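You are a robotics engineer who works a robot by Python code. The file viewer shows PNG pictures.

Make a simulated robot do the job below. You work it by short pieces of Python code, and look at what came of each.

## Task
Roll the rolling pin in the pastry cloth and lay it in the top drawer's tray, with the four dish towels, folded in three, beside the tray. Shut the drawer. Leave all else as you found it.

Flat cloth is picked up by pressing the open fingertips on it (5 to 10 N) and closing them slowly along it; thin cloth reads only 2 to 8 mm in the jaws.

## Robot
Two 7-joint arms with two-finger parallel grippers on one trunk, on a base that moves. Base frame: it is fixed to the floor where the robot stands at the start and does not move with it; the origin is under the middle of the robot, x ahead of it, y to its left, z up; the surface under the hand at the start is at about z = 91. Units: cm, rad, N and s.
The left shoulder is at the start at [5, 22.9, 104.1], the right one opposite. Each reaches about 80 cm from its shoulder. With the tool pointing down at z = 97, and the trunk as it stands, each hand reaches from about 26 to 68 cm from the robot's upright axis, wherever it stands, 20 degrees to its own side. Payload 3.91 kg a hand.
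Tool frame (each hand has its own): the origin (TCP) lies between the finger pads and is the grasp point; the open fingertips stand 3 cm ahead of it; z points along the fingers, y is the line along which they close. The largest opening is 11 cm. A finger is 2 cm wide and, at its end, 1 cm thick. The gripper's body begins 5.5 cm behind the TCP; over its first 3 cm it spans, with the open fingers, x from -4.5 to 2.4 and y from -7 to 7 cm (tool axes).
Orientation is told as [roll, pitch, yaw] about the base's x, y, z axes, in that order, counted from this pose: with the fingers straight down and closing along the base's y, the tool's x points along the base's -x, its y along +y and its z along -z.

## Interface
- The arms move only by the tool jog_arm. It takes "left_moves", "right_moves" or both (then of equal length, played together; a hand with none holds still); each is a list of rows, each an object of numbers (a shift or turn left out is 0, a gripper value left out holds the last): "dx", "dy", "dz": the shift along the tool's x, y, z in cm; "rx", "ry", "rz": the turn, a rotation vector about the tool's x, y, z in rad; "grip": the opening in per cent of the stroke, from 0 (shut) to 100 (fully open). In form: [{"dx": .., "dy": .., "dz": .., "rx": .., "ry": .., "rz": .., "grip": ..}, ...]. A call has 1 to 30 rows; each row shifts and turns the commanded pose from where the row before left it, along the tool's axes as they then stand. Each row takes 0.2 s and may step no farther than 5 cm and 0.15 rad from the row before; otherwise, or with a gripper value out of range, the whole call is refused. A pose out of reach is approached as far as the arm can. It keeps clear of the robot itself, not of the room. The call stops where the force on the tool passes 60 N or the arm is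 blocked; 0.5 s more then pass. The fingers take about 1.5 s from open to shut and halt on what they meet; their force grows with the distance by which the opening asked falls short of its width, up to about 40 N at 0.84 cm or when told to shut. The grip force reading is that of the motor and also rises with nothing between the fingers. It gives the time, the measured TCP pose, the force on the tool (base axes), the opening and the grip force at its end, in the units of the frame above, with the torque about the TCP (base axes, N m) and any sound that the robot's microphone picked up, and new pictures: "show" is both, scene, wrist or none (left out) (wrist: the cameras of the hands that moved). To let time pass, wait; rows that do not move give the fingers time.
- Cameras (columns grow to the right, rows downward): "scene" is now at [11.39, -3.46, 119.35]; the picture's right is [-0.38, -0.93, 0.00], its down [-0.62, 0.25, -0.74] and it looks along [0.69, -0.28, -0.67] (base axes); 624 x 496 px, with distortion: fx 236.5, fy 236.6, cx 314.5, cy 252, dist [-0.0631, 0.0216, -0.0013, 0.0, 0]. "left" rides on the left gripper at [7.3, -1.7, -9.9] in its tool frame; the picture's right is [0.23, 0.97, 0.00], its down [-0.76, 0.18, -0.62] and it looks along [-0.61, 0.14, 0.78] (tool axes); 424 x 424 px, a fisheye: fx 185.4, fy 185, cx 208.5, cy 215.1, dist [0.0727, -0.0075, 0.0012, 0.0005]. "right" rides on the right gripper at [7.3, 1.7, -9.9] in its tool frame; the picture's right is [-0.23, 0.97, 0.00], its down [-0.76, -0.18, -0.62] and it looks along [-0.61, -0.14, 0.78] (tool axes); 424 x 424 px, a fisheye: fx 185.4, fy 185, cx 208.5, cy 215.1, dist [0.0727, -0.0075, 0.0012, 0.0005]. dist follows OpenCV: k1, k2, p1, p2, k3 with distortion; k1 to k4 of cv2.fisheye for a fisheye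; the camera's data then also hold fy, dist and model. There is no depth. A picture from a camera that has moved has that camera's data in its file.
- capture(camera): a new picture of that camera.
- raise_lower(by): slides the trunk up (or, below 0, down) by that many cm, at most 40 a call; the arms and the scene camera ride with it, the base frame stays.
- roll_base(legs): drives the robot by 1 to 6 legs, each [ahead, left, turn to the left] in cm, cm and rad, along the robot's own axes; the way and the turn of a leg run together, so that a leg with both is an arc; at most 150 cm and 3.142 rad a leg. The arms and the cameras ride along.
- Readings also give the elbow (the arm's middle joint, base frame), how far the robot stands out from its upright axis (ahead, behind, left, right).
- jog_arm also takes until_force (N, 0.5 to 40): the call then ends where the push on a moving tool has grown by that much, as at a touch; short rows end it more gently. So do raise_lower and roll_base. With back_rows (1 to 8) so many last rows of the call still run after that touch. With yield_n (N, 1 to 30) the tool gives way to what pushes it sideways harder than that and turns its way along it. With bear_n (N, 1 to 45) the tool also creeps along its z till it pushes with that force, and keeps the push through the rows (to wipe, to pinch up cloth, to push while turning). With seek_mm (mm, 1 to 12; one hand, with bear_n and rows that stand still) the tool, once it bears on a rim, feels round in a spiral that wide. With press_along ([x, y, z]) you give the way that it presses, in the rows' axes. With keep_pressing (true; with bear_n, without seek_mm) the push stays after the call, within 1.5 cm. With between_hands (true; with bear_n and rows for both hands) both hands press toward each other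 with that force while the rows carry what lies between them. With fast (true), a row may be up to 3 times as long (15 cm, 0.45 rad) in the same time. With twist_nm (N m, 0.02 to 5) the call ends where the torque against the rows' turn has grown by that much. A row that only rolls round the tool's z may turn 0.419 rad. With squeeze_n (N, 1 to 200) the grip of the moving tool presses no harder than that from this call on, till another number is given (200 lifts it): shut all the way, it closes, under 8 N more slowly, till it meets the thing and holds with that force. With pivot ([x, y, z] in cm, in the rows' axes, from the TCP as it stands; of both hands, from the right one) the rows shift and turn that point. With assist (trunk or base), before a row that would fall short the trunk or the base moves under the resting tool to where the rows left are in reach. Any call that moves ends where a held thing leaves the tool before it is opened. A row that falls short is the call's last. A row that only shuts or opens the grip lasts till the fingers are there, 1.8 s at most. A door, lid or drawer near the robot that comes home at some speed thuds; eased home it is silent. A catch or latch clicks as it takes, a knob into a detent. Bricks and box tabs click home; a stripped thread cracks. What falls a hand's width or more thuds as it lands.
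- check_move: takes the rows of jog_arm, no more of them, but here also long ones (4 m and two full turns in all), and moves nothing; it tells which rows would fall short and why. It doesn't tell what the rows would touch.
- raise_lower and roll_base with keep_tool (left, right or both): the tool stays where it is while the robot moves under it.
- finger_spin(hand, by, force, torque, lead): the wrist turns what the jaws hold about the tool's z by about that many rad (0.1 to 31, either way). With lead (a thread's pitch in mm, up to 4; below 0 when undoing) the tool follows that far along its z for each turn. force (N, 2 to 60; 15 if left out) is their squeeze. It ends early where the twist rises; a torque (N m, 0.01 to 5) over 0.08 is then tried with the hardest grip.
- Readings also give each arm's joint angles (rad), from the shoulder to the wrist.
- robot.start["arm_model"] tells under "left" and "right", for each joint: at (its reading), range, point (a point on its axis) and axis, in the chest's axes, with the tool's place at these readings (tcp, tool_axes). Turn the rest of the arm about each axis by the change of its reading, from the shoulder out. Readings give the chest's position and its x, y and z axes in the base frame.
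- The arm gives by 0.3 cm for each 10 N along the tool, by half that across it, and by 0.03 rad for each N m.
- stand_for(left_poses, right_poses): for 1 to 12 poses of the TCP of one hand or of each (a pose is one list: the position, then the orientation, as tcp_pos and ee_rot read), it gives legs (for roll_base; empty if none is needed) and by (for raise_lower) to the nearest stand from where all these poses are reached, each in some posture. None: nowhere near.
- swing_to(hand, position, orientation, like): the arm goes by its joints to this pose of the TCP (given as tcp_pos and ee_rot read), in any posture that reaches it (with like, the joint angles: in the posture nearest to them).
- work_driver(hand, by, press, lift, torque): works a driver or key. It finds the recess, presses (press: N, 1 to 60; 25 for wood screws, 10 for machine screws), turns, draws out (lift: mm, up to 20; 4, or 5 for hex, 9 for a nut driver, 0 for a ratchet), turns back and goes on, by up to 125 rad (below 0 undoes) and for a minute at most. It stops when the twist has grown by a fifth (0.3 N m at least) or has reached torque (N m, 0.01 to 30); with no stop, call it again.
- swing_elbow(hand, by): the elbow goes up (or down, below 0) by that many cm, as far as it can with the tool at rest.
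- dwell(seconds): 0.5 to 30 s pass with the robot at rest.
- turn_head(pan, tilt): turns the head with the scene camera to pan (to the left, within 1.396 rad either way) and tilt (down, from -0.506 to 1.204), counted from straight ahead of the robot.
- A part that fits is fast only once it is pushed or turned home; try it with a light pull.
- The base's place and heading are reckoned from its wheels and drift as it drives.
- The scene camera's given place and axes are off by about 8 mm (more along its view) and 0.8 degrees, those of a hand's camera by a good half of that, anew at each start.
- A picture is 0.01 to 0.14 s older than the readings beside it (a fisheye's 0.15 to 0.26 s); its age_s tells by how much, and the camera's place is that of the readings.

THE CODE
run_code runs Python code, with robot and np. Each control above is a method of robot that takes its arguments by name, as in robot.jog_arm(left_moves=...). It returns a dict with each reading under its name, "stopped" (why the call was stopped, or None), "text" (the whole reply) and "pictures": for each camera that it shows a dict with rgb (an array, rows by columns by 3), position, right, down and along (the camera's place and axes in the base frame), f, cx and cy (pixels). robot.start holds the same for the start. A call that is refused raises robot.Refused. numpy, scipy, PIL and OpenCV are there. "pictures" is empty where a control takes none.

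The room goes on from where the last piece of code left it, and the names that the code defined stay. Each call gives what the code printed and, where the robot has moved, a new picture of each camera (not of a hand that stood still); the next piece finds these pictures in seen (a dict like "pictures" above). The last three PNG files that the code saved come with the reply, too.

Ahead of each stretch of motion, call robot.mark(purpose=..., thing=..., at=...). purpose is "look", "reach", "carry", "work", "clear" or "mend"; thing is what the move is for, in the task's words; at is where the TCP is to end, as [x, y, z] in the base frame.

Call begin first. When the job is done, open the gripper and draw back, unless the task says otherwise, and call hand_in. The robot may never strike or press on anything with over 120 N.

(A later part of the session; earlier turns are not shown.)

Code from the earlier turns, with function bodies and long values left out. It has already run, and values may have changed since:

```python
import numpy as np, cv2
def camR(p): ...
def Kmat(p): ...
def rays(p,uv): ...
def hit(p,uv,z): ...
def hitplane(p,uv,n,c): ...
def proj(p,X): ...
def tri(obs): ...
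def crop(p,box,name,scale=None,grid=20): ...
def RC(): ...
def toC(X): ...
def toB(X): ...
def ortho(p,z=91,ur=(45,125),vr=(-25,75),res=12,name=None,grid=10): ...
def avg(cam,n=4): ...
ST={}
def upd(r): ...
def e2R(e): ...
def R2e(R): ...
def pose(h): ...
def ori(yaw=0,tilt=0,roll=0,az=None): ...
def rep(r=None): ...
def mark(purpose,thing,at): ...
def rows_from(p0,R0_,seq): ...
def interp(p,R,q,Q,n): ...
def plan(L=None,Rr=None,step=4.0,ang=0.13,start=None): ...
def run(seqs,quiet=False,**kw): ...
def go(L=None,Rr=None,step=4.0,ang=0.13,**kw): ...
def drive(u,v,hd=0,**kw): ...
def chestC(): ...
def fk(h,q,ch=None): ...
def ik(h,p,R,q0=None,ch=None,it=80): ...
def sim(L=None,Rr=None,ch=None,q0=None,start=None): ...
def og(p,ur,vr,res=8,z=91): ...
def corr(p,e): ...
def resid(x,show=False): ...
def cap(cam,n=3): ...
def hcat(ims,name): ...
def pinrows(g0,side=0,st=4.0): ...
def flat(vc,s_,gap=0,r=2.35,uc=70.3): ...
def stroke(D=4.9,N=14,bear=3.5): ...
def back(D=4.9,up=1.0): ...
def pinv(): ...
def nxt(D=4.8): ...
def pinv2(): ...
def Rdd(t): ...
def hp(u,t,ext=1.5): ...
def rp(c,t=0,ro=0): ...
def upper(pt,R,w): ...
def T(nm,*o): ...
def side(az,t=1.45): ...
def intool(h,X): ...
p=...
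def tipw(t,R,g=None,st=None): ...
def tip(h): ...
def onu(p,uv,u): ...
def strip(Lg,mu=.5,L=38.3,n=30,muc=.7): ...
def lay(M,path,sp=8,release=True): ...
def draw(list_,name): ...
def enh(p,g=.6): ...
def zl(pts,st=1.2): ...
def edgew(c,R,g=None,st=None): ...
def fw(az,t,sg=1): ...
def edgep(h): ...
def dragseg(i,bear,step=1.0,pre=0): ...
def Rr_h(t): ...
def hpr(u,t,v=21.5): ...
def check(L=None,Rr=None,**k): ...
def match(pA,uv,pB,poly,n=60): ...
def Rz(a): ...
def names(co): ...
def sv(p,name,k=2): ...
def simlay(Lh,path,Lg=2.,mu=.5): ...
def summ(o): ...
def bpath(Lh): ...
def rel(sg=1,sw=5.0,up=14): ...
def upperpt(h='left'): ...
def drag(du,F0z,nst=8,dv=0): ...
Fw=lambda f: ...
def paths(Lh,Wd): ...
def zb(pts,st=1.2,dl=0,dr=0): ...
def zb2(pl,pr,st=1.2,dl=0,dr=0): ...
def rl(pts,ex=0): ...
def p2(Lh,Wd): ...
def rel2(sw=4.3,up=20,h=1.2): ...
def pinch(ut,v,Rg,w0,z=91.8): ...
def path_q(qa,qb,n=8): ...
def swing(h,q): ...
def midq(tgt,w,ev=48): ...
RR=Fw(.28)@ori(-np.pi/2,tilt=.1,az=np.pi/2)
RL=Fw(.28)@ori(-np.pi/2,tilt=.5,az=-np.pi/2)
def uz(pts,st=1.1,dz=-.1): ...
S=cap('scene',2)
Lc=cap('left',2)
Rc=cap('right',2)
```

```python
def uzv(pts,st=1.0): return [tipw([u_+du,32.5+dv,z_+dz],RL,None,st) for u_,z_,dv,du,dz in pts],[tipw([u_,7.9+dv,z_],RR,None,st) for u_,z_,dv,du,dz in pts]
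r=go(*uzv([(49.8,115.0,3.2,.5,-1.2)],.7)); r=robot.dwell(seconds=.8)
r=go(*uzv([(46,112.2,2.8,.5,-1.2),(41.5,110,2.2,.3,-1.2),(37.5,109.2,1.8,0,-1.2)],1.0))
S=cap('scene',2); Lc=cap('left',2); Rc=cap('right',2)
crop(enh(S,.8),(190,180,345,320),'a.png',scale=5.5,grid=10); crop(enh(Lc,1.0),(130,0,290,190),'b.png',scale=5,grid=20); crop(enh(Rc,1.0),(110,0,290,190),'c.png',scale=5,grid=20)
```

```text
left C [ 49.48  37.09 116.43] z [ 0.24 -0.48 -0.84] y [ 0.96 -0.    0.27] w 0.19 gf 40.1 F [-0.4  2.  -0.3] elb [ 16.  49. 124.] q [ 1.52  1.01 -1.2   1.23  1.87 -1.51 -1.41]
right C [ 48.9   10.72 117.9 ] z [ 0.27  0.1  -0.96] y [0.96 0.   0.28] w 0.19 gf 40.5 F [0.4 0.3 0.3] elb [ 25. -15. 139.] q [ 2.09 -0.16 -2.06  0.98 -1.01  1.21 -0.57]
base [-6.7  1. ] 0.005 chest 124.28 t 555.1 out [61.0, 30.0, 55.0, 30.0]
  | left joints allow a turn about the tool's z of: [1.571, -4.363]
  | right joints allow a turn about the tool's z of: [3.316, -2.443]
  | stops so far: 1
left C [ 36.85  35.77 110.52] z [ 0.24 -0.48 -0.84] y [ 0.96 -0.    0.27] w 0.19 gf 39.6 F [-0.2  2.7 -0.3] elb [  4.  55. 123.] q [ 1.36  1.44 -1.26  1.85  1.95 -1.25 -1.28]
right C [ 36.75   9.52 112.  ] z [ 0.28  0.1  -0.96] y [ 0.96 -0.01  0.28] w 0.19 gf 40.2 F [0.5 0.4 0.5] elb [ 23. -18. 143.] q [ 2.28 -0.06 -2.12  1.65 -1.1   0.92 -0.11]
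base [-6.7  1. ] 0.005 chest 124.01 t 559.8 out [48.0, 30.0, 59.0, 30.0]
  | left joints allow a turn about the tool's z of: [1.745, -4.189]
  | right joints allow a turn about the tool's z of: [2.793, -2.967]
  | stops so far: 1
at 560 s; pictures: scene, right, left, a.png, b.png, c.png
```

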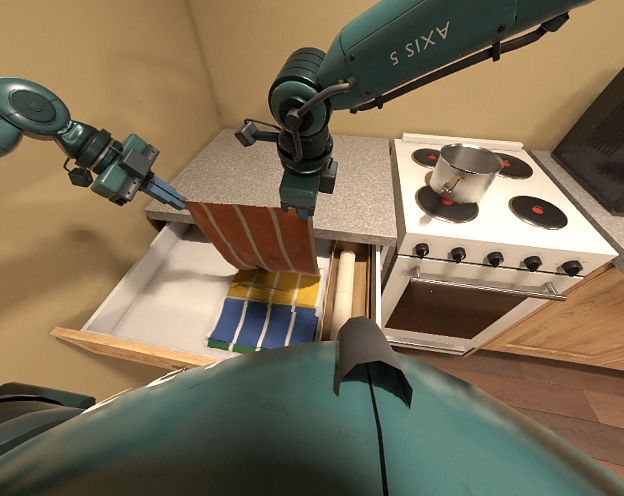

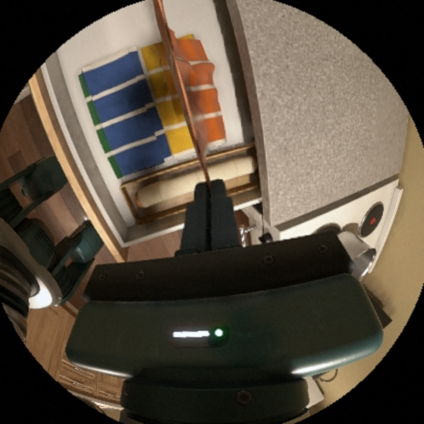

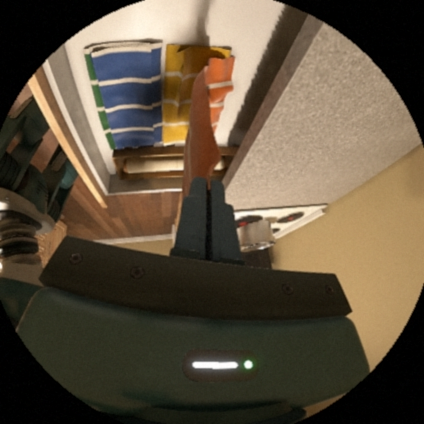

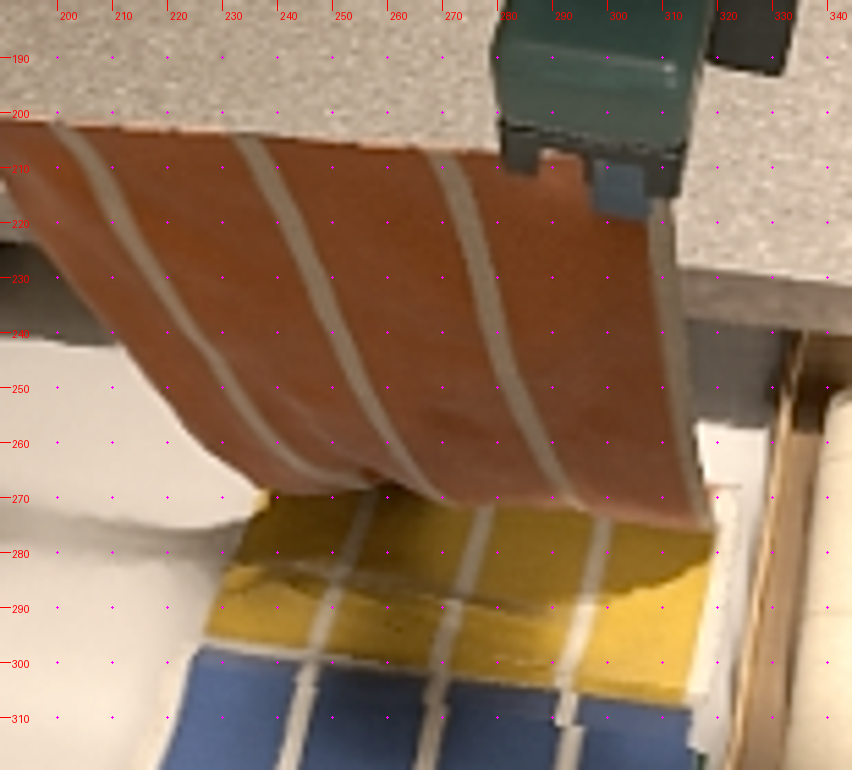

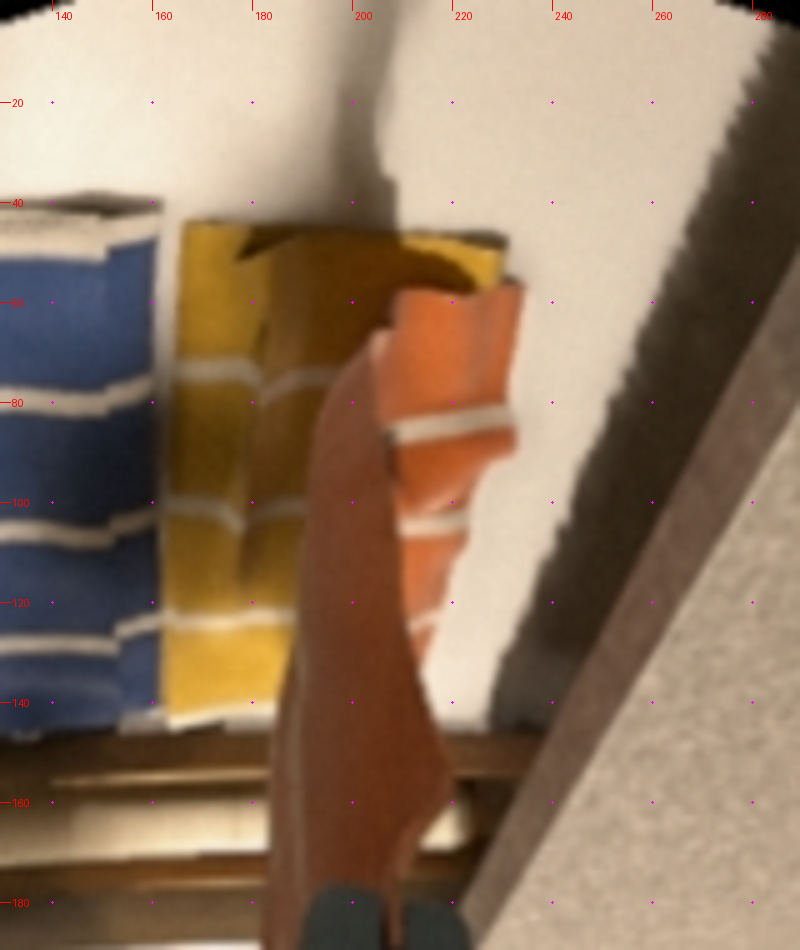

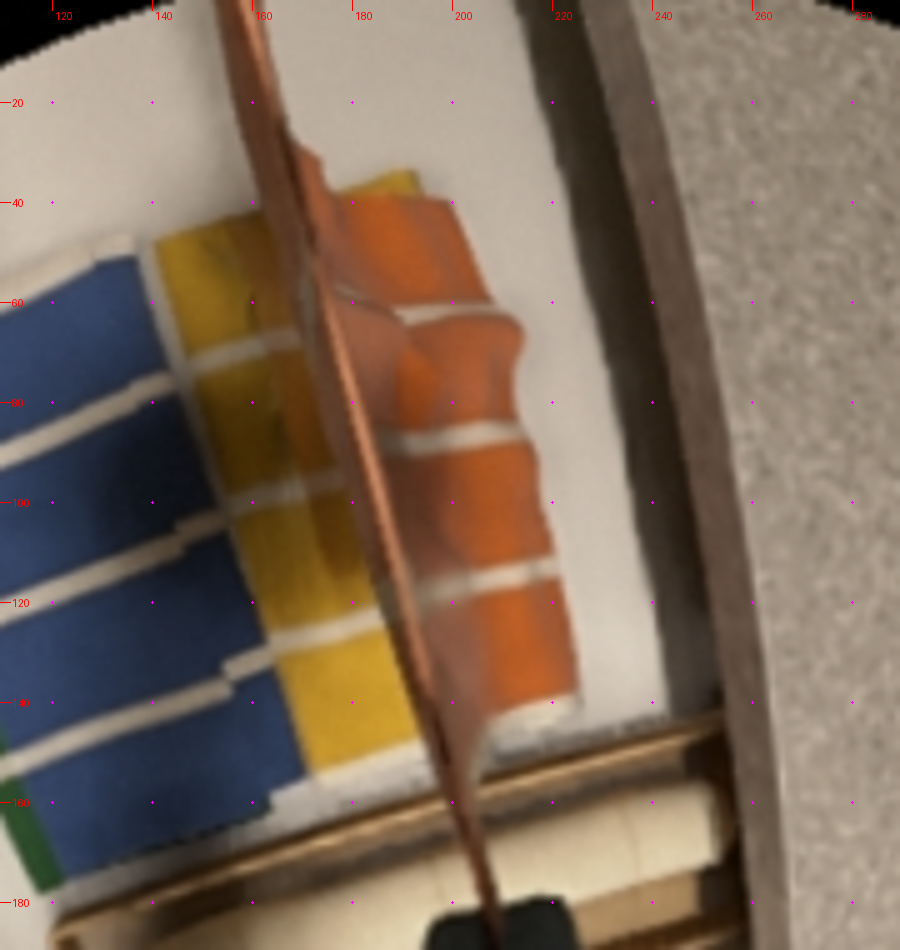

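```python
tipA=tip('left')
T('BL',(Lc,(234.5,56.5)),(Rc,(199,39.5))); T('st2',(Lc,(223.5,103.5)),(Rc,(215,86))); print(toC(hit(Rc,(225.5,141),76.5)).round(1))
r=go([tipw([34.6,34.2,107.8],RL,None,.6)],[tipw([34.9,9.45,109.0],RR,None,.6)])
S=cap('scene',2); Lc=cap('left',2); Rc=cap('right',2)
crop(enh(Lc,1.0),(130,0,290,190),'b.png',scale=5,grid=20); crop(enh(Rc,1.0),(110,0,290,190),'c.png',scale=5,grid=20)
```

```text
BL [48.9 32.6 77. ] [0.3 0.3] dist to tip 33.0
st2 [49.7 20.8 77.4] [0.37 0.37] dist to tip 35.6
[[50.   6.8 76.5]]
left C [ 33.83  35.63 110.38] z [ 0.25 -0.48 -0.84] y [0.96 0.   0.28] w 0.19 gf 40.4 F [-0.5  0.9 -0.4] elb [  1.  55. 124.] q [ 1.34  1.54 -1.25  1.97  1.97 -1.21 -1.28]
right C [ 33.98   9.22 111.95] z [ 0.27  0.1  -0.96] y [0.96 0.   0.27] w 0.19 gf 39.7 F [0.4 1.8 0.5] elb [ 22. -18. 144.] q [ 2.33 -0.05 -2.1   1.75 -1.11  0.89 -0.04]
base [-6.7  1. ] 0.005 chest 124.01 t 561.5 out [45.0, 30.0, 60.0, 30.0]
  | left joints allow a turn about the tool's z of: [1.571, -4.189]
  | right joints allow a turn about the tool's z of: [2.443, -2.967]
  | stops so far: 1
at 562 s; pictures: scene, right, left, b.png, c.png
```

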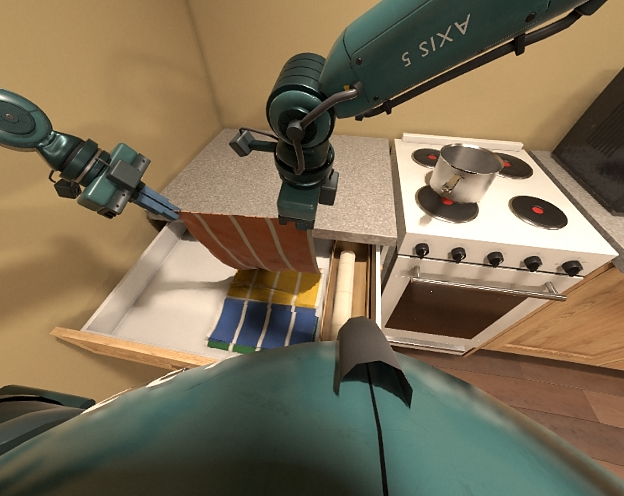

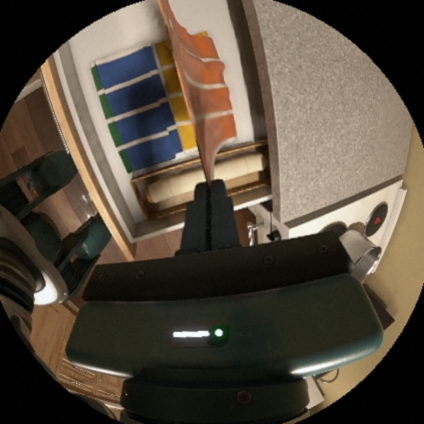

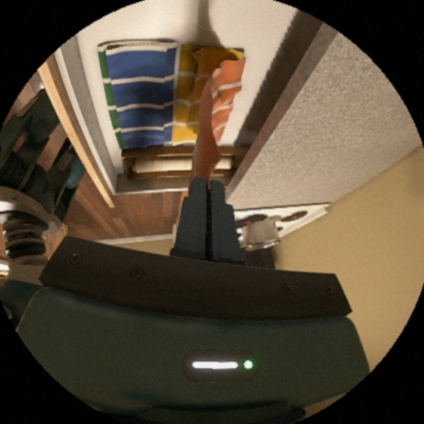

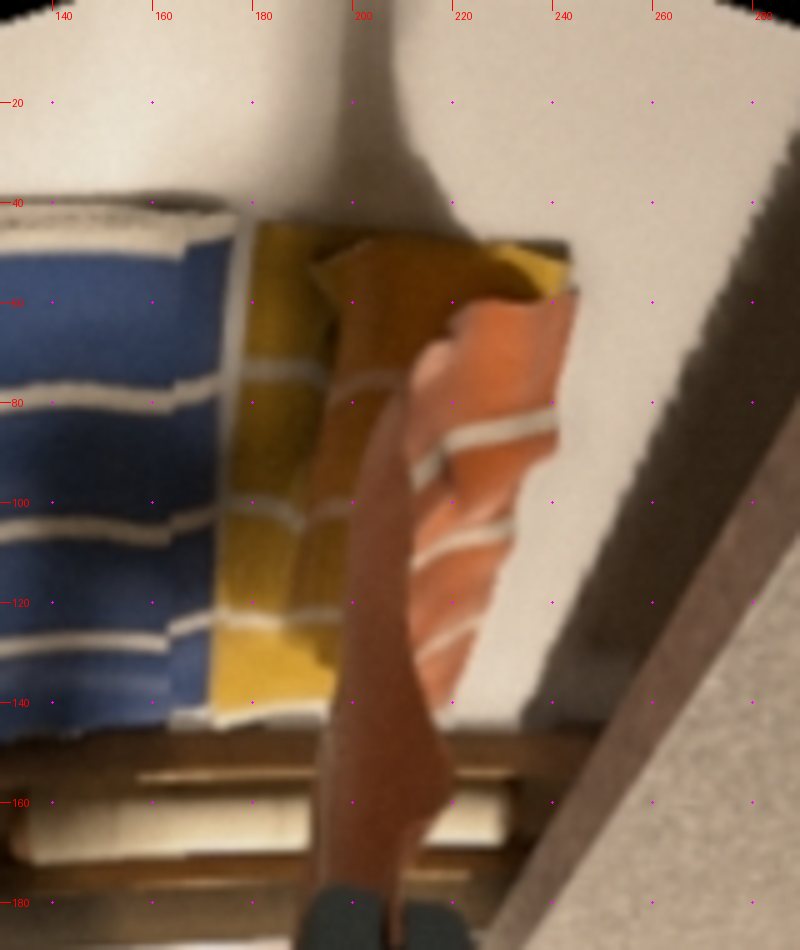

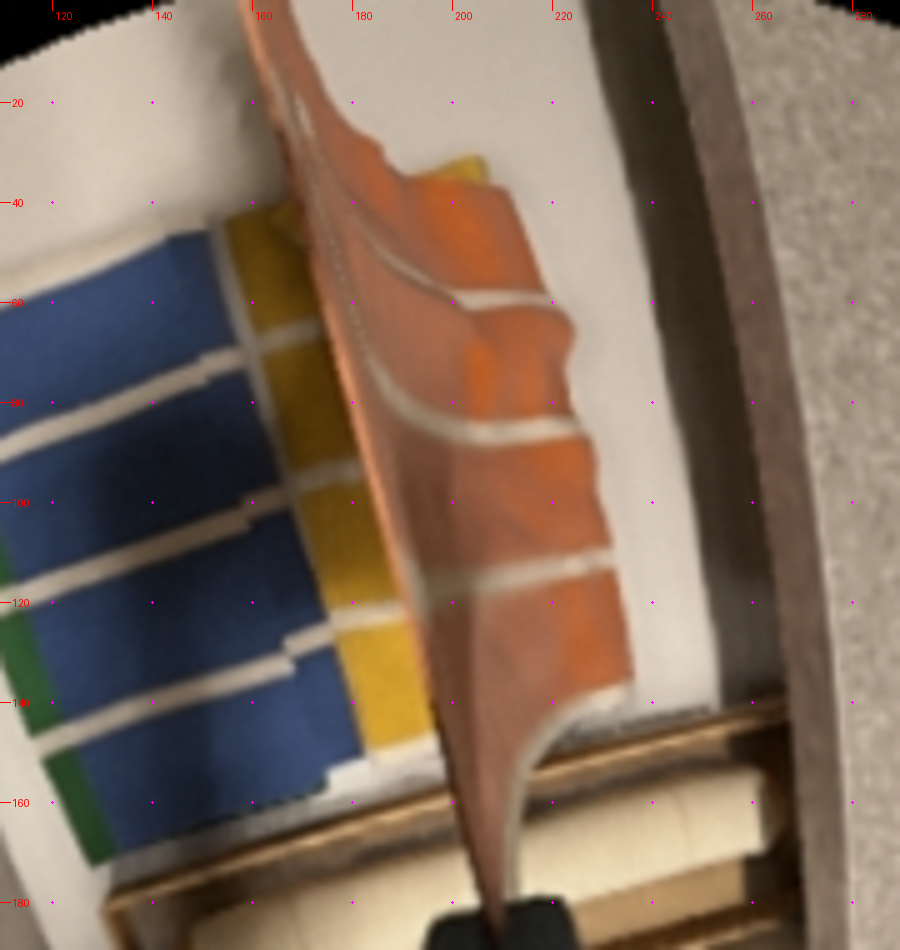

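```python
vR=8.4; vL=33.15; Ue=47.9; ZF=76.5; Wd=12.7; LhL=36.2; LhR=37.2
La,Ra=zb2(p2(LhL,Wd),p2(LhR,Wd),1.2)
mark('work','orange dish towel',La[0][0])
r=go([tipw([33.6,34.1,107.8],RL,None,.6),tipw([32.6,33.7,105],RL,None,1.0),La[0]],[tipw([33.5,9.35,109.0],RR,None,.6),tipw([32.6,8.95,106.1],RR,None,1.0),Ra[0]])
S=cap('scene',2); Lc=cap('left',2); Rc=cap('right',2)
crop(enh(Lc,1.0),(130,10,300,200),'b.png',scale=5,grid=20); crop(enh(Rc,1.0),(120,0,290,190),'c.png',scale=5,grid=20)
```

```text
left C [ 32.97  34.54 103.69] z [ 0.24 -0.48 -0.84] y [ 0.96 -0.    0.27] w 0.19 gf 39.6 F [-0.1 -0.  -0.1] elb [  1.  55. 124.] q [ 1.21  1.55 -1.35  2.    1.9  -1.02 -1.33]
right C [ 32.94   8.1  105.12] z [ 0.27  0.11 -0.96] y [0.96 0.   0.28] w 0.19 gf 40.0 F [0.3 2.9 0.5] elb [ 23. -16. 143.] q [ 2.28 -0.13 -2.24  1.84 -1.25  0.7   0.12]
base [-6.7  1. ] 0.005 chest 124.09 t 564.5 out [44.0, 30.0, 60.0, 30.0]
  | left joints allow a turn about the tool's z of: [1.571, -4.189]
  | right joints allow a turn about the tool's z of: [1.92, -3.142]
  | stops so far: 1
at 565 s; pictures: scene, right, left, b.png, c.png
```

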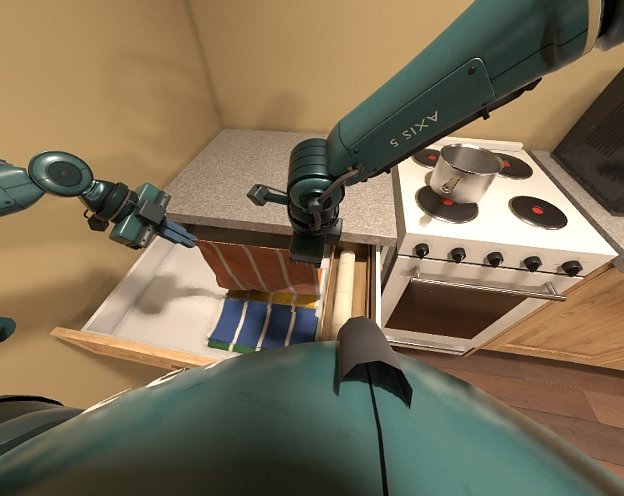

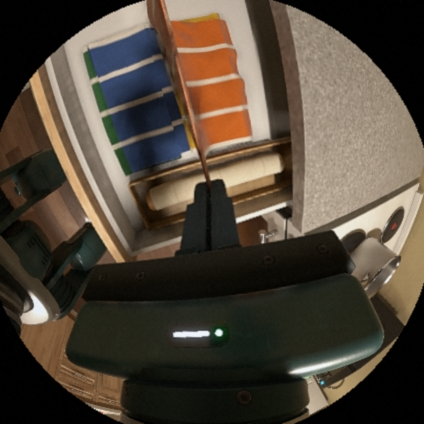

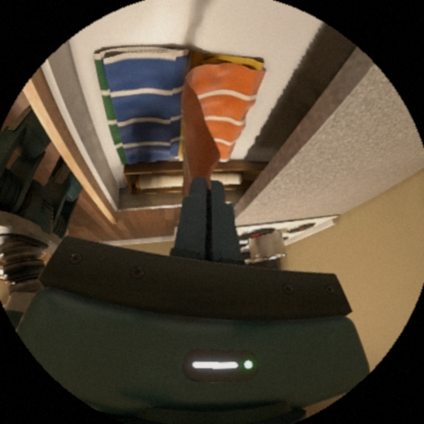

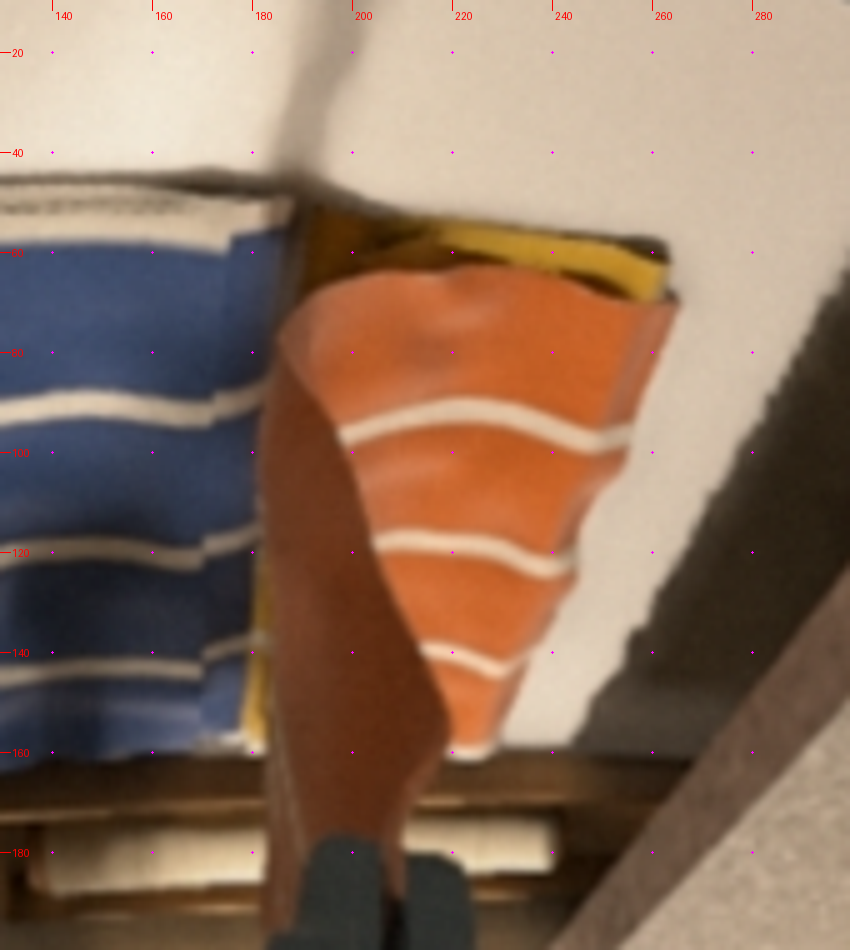

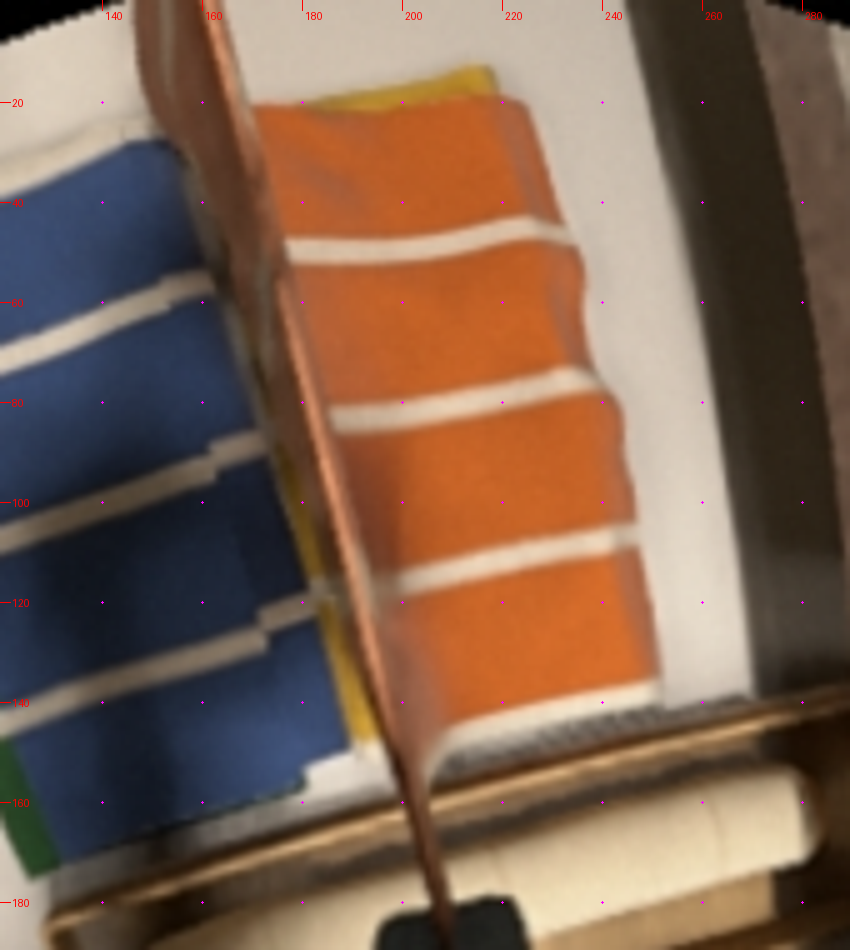

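```python
eL_=T('BL',(Lc,(265.5,70)),(Rc,(224.5,20.5))); eR_=T('BR',(Lc,(228,160.5)),(Rc,(252,140))); T('yel',(Lc,(263,61)),(Rc,(217,13)))
exL=np.clip(eL_[0]-Ue+.4,0,2); exR=np.clip(eR_[0]-Ue+.4,0,2); print(exL,exR)
Wd=12.4
La,Ra=zb2(p2(LhL-exL,Wd)[1:],p2(LhR-exR,Wd)[1:],1.2)
for w_ in La+Ra: print((w_[0]+3*w_[1][:,2]).round(1))
r=check(La,Ra)
if 'every row' in r['text']:
    mark('work','orange dish towel',La[-1][0])
    r=go(La,Ra)
    S=cap('scene',2); Lc=cap('left',2); Rc=cap('right',2)
    crop(enh(S,.9),(190,230,350,350),'a.png',scale=6,grid=10)
```

```text
BL [48.6 32.6 77.3] [0.31 0.31] dist to tip 32.7
BR [49.   6.3 78.3] [0.29 0.29] dist to tip 42.4
yel [47.3 34.3 77.6] [0.34 0.34] dist to tip 31.9
1.1487251042751168 1.496937686498613
[39.8 33.2 97.6]
[50.1 33.2 86.5]
[45.9 33.2 84.7]
[41.1 33.2 80.5]
[40.1 33.2 78.5]
[39.8  8.4 98.2]
[50.1  8.4 87.1]
[45.9  8.4 85.3]
[40.5  8.4 80.5]
[39.5  8.4 78.5]
every row is in reach
left C [39.55 34.62 81.06] z [ 0.25 -0.48 -0.84] y [0.96 0.   0.28] w 0.19 gf 40.1 F [-0.3 -0.5 -0.3] elb [ 11.  51. 114.] q [ 0.85  1.08 -1.44  1.39  1.94 -0.67 -1.72]
right C [38.67  8.07 81.46] z [ 0.28  0.1  -0.96] y [ 0.96 -0.01  0.28] w 0.19 gf 40.0 F [0.3 3.2 0.5] elb [ 29. -17. 118.] q [ 1.4  -0.08 -2.2   1.31 -1.96  0.84  0.11]
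base [-6.7  1. ] 0.005 chest 124.03 t 572.5 out [50.0, 30.0, 55.0, 30.0]
  | left joints allow a turn about the tool's z of: [1.222, -5.236]
  | right joints allow a turn about the tool's z of: [3.491, -3.142]
  | stops so far: 1
at 572 s; pictures: scene, right, left, a.png
```

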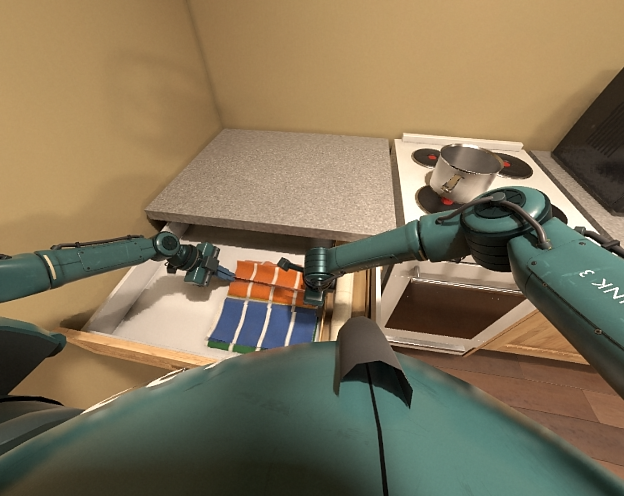

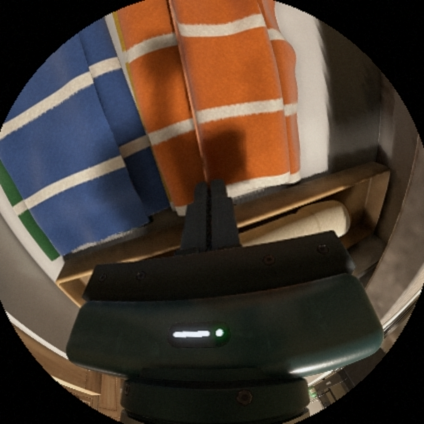

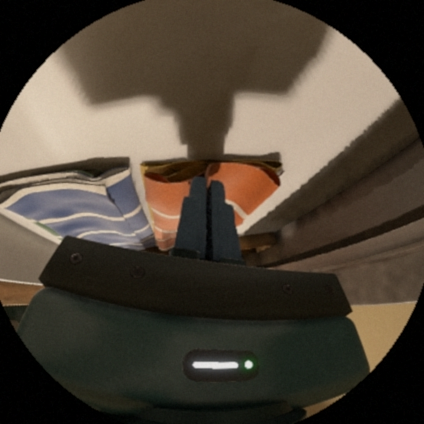

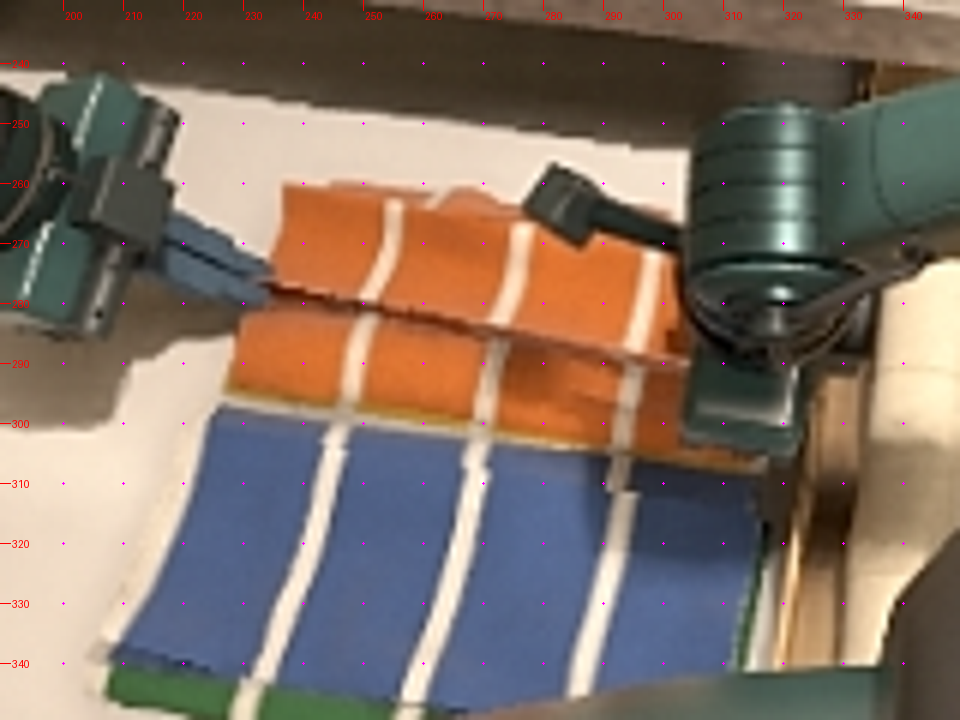

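```python
mark('clear','orange dish towel',pose('left')[0]+[-2.3,0,18])
r=rel2(4.5,18,1.2)
S=cap('scene',4); Lc=cap('left',3); Rc=cap('right',3)
crop(enh(S,.9),(190,235,370,360),'a.png',scale=6,grid=10); crop(enh(Rc,.9),(60,0,320,260),'b.png',scale=4,grid=20); crop(enh(Lc,.9),(80,30,300,200),'c.png',scale=4.5,grid=20)
```

```text
left C [37.09 34.66 99.14] z [ 0.25 -0.48 -0.84] y [0.96 0.01 0.28] w 2.89 gf 0.1 F [-0.1  2.7  0. ] elb [  5.  54. 121.] q [ 1.12  1.4  -1.35  1.84  1.85 -0.95 -1.37]
right C [36.18  8.   99.44] z [ 0.28  0.1  -0.96] y [ 0.96 -0.01  0.28] w 2.89 gf 0.0 F [ 0.2 -0.5  0.5] elb [ 29. -21. 129.] q [ 1.76  0.06 -1.97  1.71 -1.74  1.09  0.14]
base [-6.7  1. ] 0.005 chest 124.12 t 575.7 out [48.0, 30.0, 59.0, 30.0]
  | left joints allow a turn about the tool's z of: [1.571, -4.363]
  | right joints allow a turn about the tool's z of: [3.491, -3.142]
  | stops so far: 1
at 576 s; pictures: scene, right, left, a.png, b.png, c.png
```

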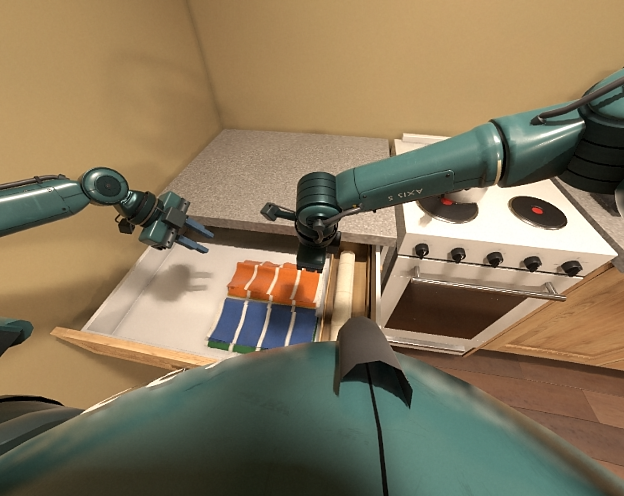

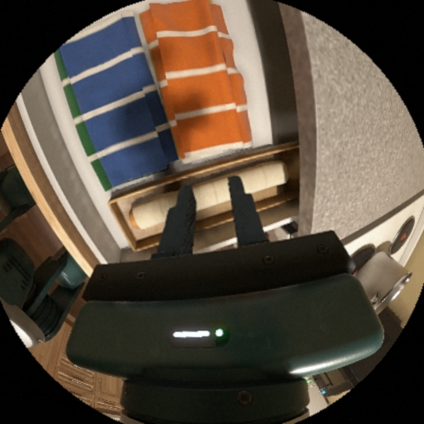

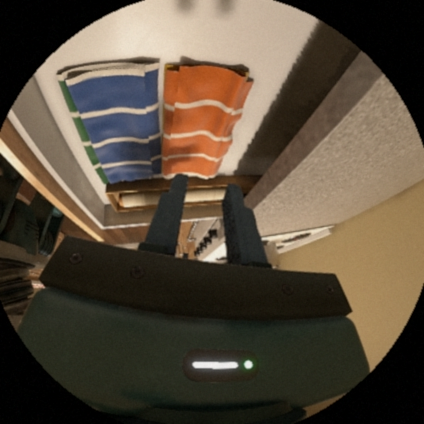

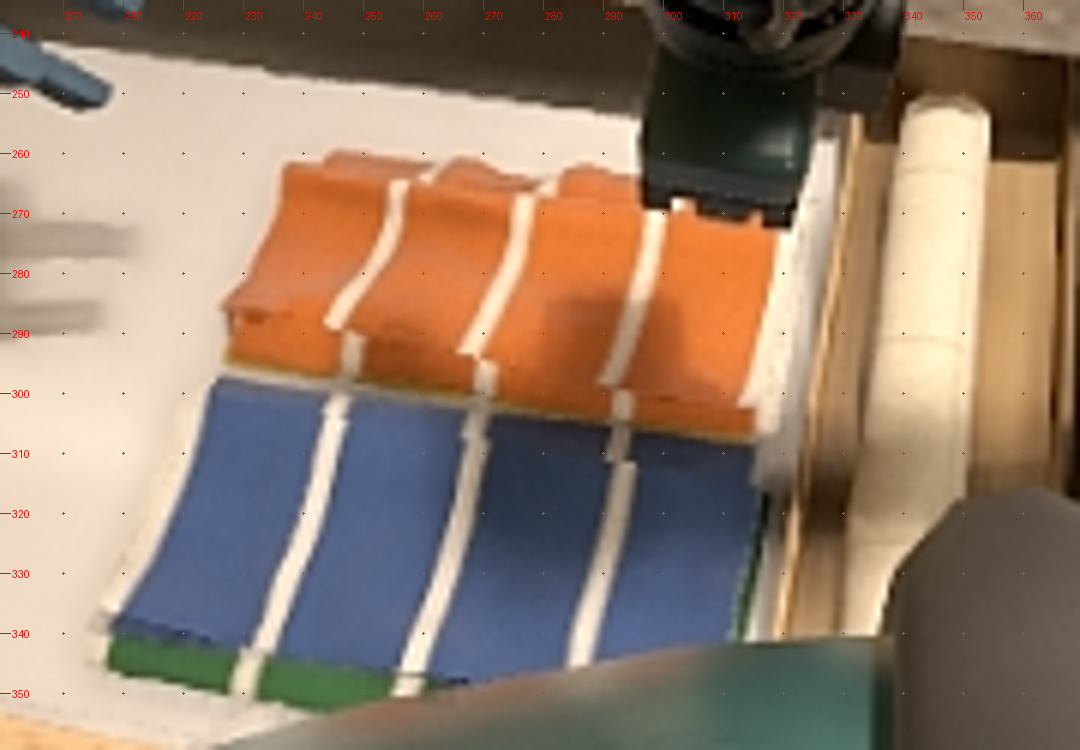

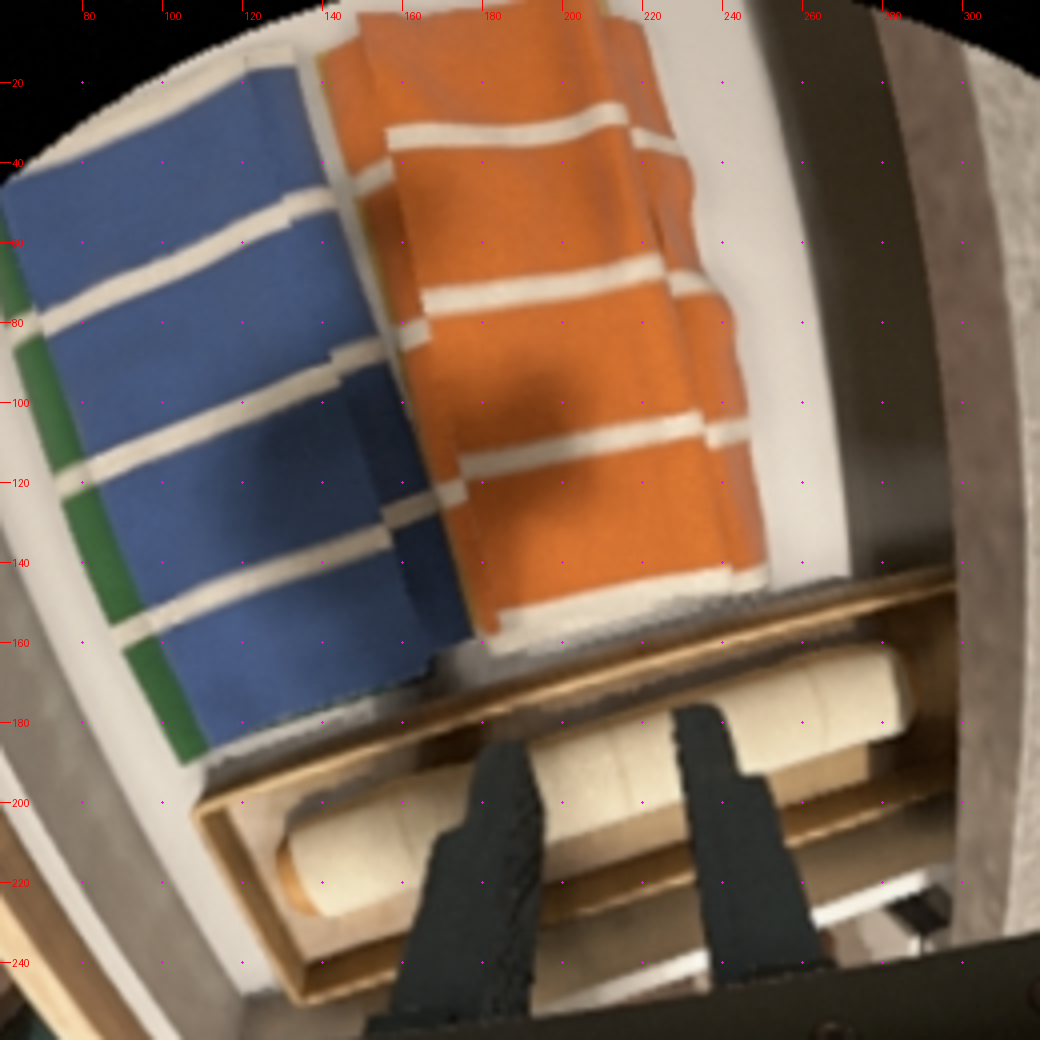

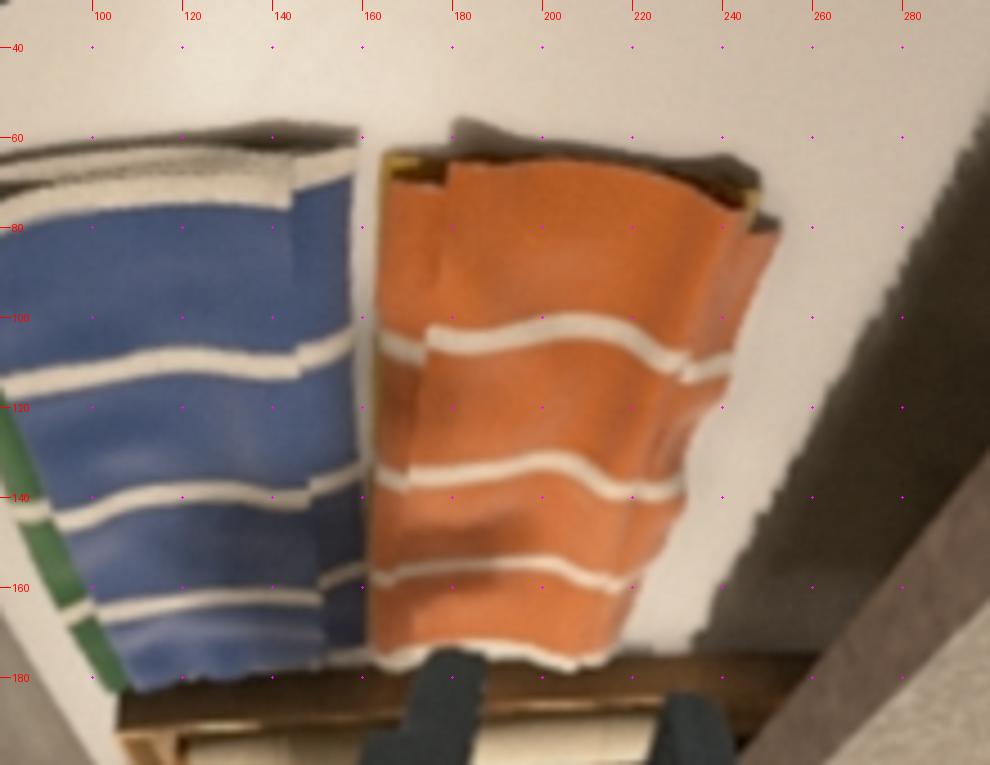

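```python
import inspect
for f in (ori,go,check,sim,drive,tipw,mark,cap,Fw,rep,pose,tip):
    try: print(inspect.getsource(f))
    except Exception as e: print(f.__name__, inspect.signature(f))
rep()
print({k:v for k,v in ST.items() if k not in ('pictures','text')})
p=cap('scene','s_now')
```

```text
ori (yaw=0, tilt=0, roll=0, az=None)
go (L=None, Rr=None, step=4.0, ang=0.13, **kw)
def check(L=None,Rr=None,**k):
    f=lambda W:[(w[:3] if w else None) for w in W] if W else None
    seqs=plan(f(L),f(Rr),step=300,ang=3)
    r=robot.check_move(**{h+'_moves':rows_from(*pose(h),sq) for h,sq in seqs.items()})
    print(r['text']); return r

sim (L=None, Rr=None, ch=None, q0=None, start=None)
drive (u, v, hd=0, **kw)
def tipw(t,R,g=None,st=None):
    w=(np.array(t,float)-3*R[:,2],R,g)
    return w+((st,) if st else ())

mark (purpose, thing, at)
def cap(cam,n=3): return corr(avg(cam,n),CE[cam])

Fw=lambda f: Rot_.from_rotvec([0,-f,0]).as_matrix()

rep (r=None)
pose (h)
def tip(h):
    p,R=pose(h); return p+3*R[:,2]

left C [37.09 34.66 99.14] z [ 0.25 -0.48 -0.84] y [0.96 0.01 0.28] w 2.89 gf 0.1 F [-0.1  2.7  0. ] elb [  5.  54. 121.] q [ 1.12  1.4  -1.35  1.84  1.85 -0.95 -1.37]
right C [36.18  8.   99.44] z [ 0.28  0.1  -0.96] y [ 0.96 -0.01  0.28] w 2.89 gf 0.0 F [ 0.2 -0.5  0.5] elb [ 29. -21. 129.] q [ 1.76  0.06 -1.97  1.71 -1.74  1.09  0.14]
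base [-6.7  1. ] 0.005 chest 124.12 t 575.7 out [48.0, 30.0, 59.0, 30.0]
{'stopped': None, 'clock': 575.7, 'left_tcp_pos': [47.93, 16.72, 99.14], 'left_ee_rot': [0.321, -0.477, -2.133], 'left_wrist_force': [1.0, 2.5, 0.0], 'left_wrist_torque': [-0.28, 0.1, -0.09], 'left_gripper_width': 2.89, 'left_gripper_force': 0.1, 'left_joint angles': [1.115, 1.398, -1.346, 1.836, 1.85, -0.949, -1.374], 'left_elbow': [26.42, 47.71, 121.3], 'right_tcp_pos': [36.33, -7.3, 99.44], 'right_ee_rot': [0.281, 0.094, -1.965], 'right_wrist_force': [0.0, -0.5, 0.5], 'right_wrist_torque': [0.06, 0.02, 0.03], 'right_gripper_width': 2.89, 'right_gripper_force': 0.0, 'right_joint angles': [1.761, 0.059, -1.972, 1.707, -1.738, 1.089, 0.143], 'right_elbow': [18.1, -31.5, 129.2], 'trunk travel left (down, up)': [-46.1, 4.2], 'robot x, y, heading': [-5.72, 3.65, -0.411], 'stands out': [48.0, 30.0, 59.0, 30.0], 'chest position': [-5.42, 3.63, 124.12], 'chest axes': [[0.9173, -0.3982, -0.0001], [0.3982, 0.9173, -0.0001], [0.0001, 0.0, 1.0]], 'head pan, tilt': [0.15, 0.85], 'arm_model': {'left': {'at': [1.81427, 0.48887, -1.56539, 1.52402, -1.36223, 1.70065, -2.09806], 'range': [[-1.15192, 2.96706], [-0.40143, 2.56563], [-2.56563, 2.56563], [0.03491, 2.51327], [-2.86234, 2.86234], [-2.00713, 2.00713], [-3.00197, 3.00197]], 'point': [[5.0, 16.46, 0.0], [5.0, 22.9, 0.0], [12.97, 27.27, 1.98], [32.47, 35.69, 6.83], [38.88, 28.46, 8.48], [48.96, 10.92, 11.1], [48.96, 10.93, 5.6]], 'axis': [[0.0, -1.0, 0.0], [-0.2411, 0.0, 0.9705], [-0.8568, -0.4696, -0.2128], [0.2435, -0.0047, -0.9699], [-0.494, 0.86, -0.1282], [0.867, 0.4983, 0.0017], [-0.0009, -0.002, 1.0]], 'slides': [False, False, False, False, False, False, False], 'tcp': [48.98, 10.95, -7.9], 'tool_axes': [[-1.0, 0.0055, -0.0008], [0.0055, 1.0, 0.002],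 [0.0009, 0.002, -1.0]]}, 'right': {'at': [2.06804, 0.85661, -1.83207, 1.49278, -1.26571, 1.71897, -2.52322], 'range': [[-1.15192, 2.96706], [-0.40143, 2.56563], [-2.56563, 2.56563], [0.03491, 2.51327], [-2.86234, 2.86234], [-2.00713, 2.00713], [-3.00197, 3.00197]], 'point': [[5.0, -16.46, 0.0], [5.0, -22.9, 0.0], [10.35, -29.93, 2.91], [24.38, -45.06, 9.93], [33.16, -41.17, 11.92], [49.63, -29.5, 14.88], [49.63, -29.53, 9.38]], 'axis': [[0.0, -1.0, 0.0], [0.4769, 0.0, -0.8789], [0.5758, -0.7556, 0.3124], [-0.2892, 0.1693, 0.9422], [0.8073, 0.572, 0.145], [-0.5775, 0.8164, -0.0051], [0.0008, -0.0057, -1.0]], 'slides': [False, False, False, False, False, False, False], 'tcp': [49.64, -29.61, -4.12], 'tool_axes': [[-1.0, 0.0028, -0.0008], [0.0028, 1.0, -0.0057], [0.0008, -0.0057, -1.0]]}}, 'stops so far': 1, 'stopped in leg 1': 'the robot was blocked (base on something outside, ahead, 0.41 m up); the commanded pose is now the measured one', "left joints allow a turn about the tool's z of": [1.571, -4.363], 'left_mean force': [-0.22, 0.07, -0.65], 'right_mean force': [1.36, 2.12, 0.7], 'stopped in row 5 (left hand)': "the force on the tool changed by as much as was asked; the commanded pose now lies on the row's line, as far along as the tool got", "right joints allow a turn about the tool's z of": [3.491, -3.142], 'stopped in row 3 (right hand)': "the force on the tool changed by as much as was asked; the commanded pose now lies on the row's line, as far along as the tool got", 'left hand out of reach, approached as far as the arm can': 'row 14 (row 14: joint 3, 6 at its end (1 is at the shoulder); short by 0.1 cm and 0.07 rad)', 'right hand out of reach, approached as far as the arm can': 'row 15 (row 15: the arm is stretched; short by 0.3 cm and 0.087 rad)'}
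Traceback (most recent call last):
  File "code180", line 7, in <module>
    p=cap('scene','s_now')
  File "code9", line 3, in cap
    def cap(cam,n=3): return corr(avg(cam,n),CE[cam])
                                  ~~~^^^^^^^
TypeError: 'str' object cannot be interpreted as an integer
at 576 s; pictures: none, as the robot has not moved
```

```python
p=cap('scene'); sv(p,'s_now',2)
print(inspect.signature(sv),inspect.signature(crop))
for h in ('left','right'):
    print(h,pose(h))
print(ori(1.5*np.pi,.08).round(2))
print(ori(-np.pi/2,0).round(2))
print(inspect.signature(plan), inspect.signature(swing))
print(toB([0,0,0]),toB([1,0,0]))
```

```text
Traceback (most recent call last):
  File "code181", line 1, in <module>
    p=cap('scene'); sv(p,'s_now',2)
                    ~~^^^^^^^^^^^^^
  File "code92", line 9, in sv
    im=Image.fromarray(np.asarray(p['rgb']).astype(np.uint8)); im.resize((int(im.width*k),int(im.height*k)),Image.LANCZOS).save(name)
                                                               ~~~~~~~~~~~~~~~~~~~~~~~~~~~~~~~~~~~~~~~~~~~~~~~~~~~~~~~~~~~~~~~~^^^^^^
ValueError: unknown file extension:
at 576 s; pictures: none, as the robot has not moved
```

```python
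sv(p,'s_now.png',2)
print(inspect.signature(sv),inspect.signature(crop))
for h in ('left','right'):
    print(h,pose(h))
print(ori(1.5*np.pi,.08).round(2))
print(ori(-np.pi/2,0).round(2))
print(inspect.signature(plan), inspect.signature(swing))
print(toB([0,0,0]),toB([1,0,0]))
```

```text
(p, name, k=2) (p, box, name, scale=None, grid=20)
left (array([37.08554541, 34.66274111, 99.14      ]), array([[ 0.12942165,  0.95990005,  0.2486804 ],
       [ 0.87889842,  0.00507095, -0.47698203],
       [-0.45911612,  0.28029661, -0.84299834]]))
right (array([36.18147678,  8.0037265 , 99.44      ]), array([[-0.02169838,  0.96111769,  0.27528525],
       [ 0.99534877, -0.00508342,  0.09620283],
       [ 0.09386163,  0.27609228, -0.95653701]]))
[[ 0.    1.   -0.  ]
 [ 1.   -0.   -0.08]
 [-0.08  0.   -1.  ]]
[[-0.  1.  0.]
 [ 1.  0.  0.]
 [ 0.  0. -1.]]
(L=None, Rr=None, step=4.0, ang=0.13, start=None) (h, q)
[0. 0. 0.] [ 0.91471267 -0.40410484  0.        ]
at 576 s; pictures: s_now.png
```

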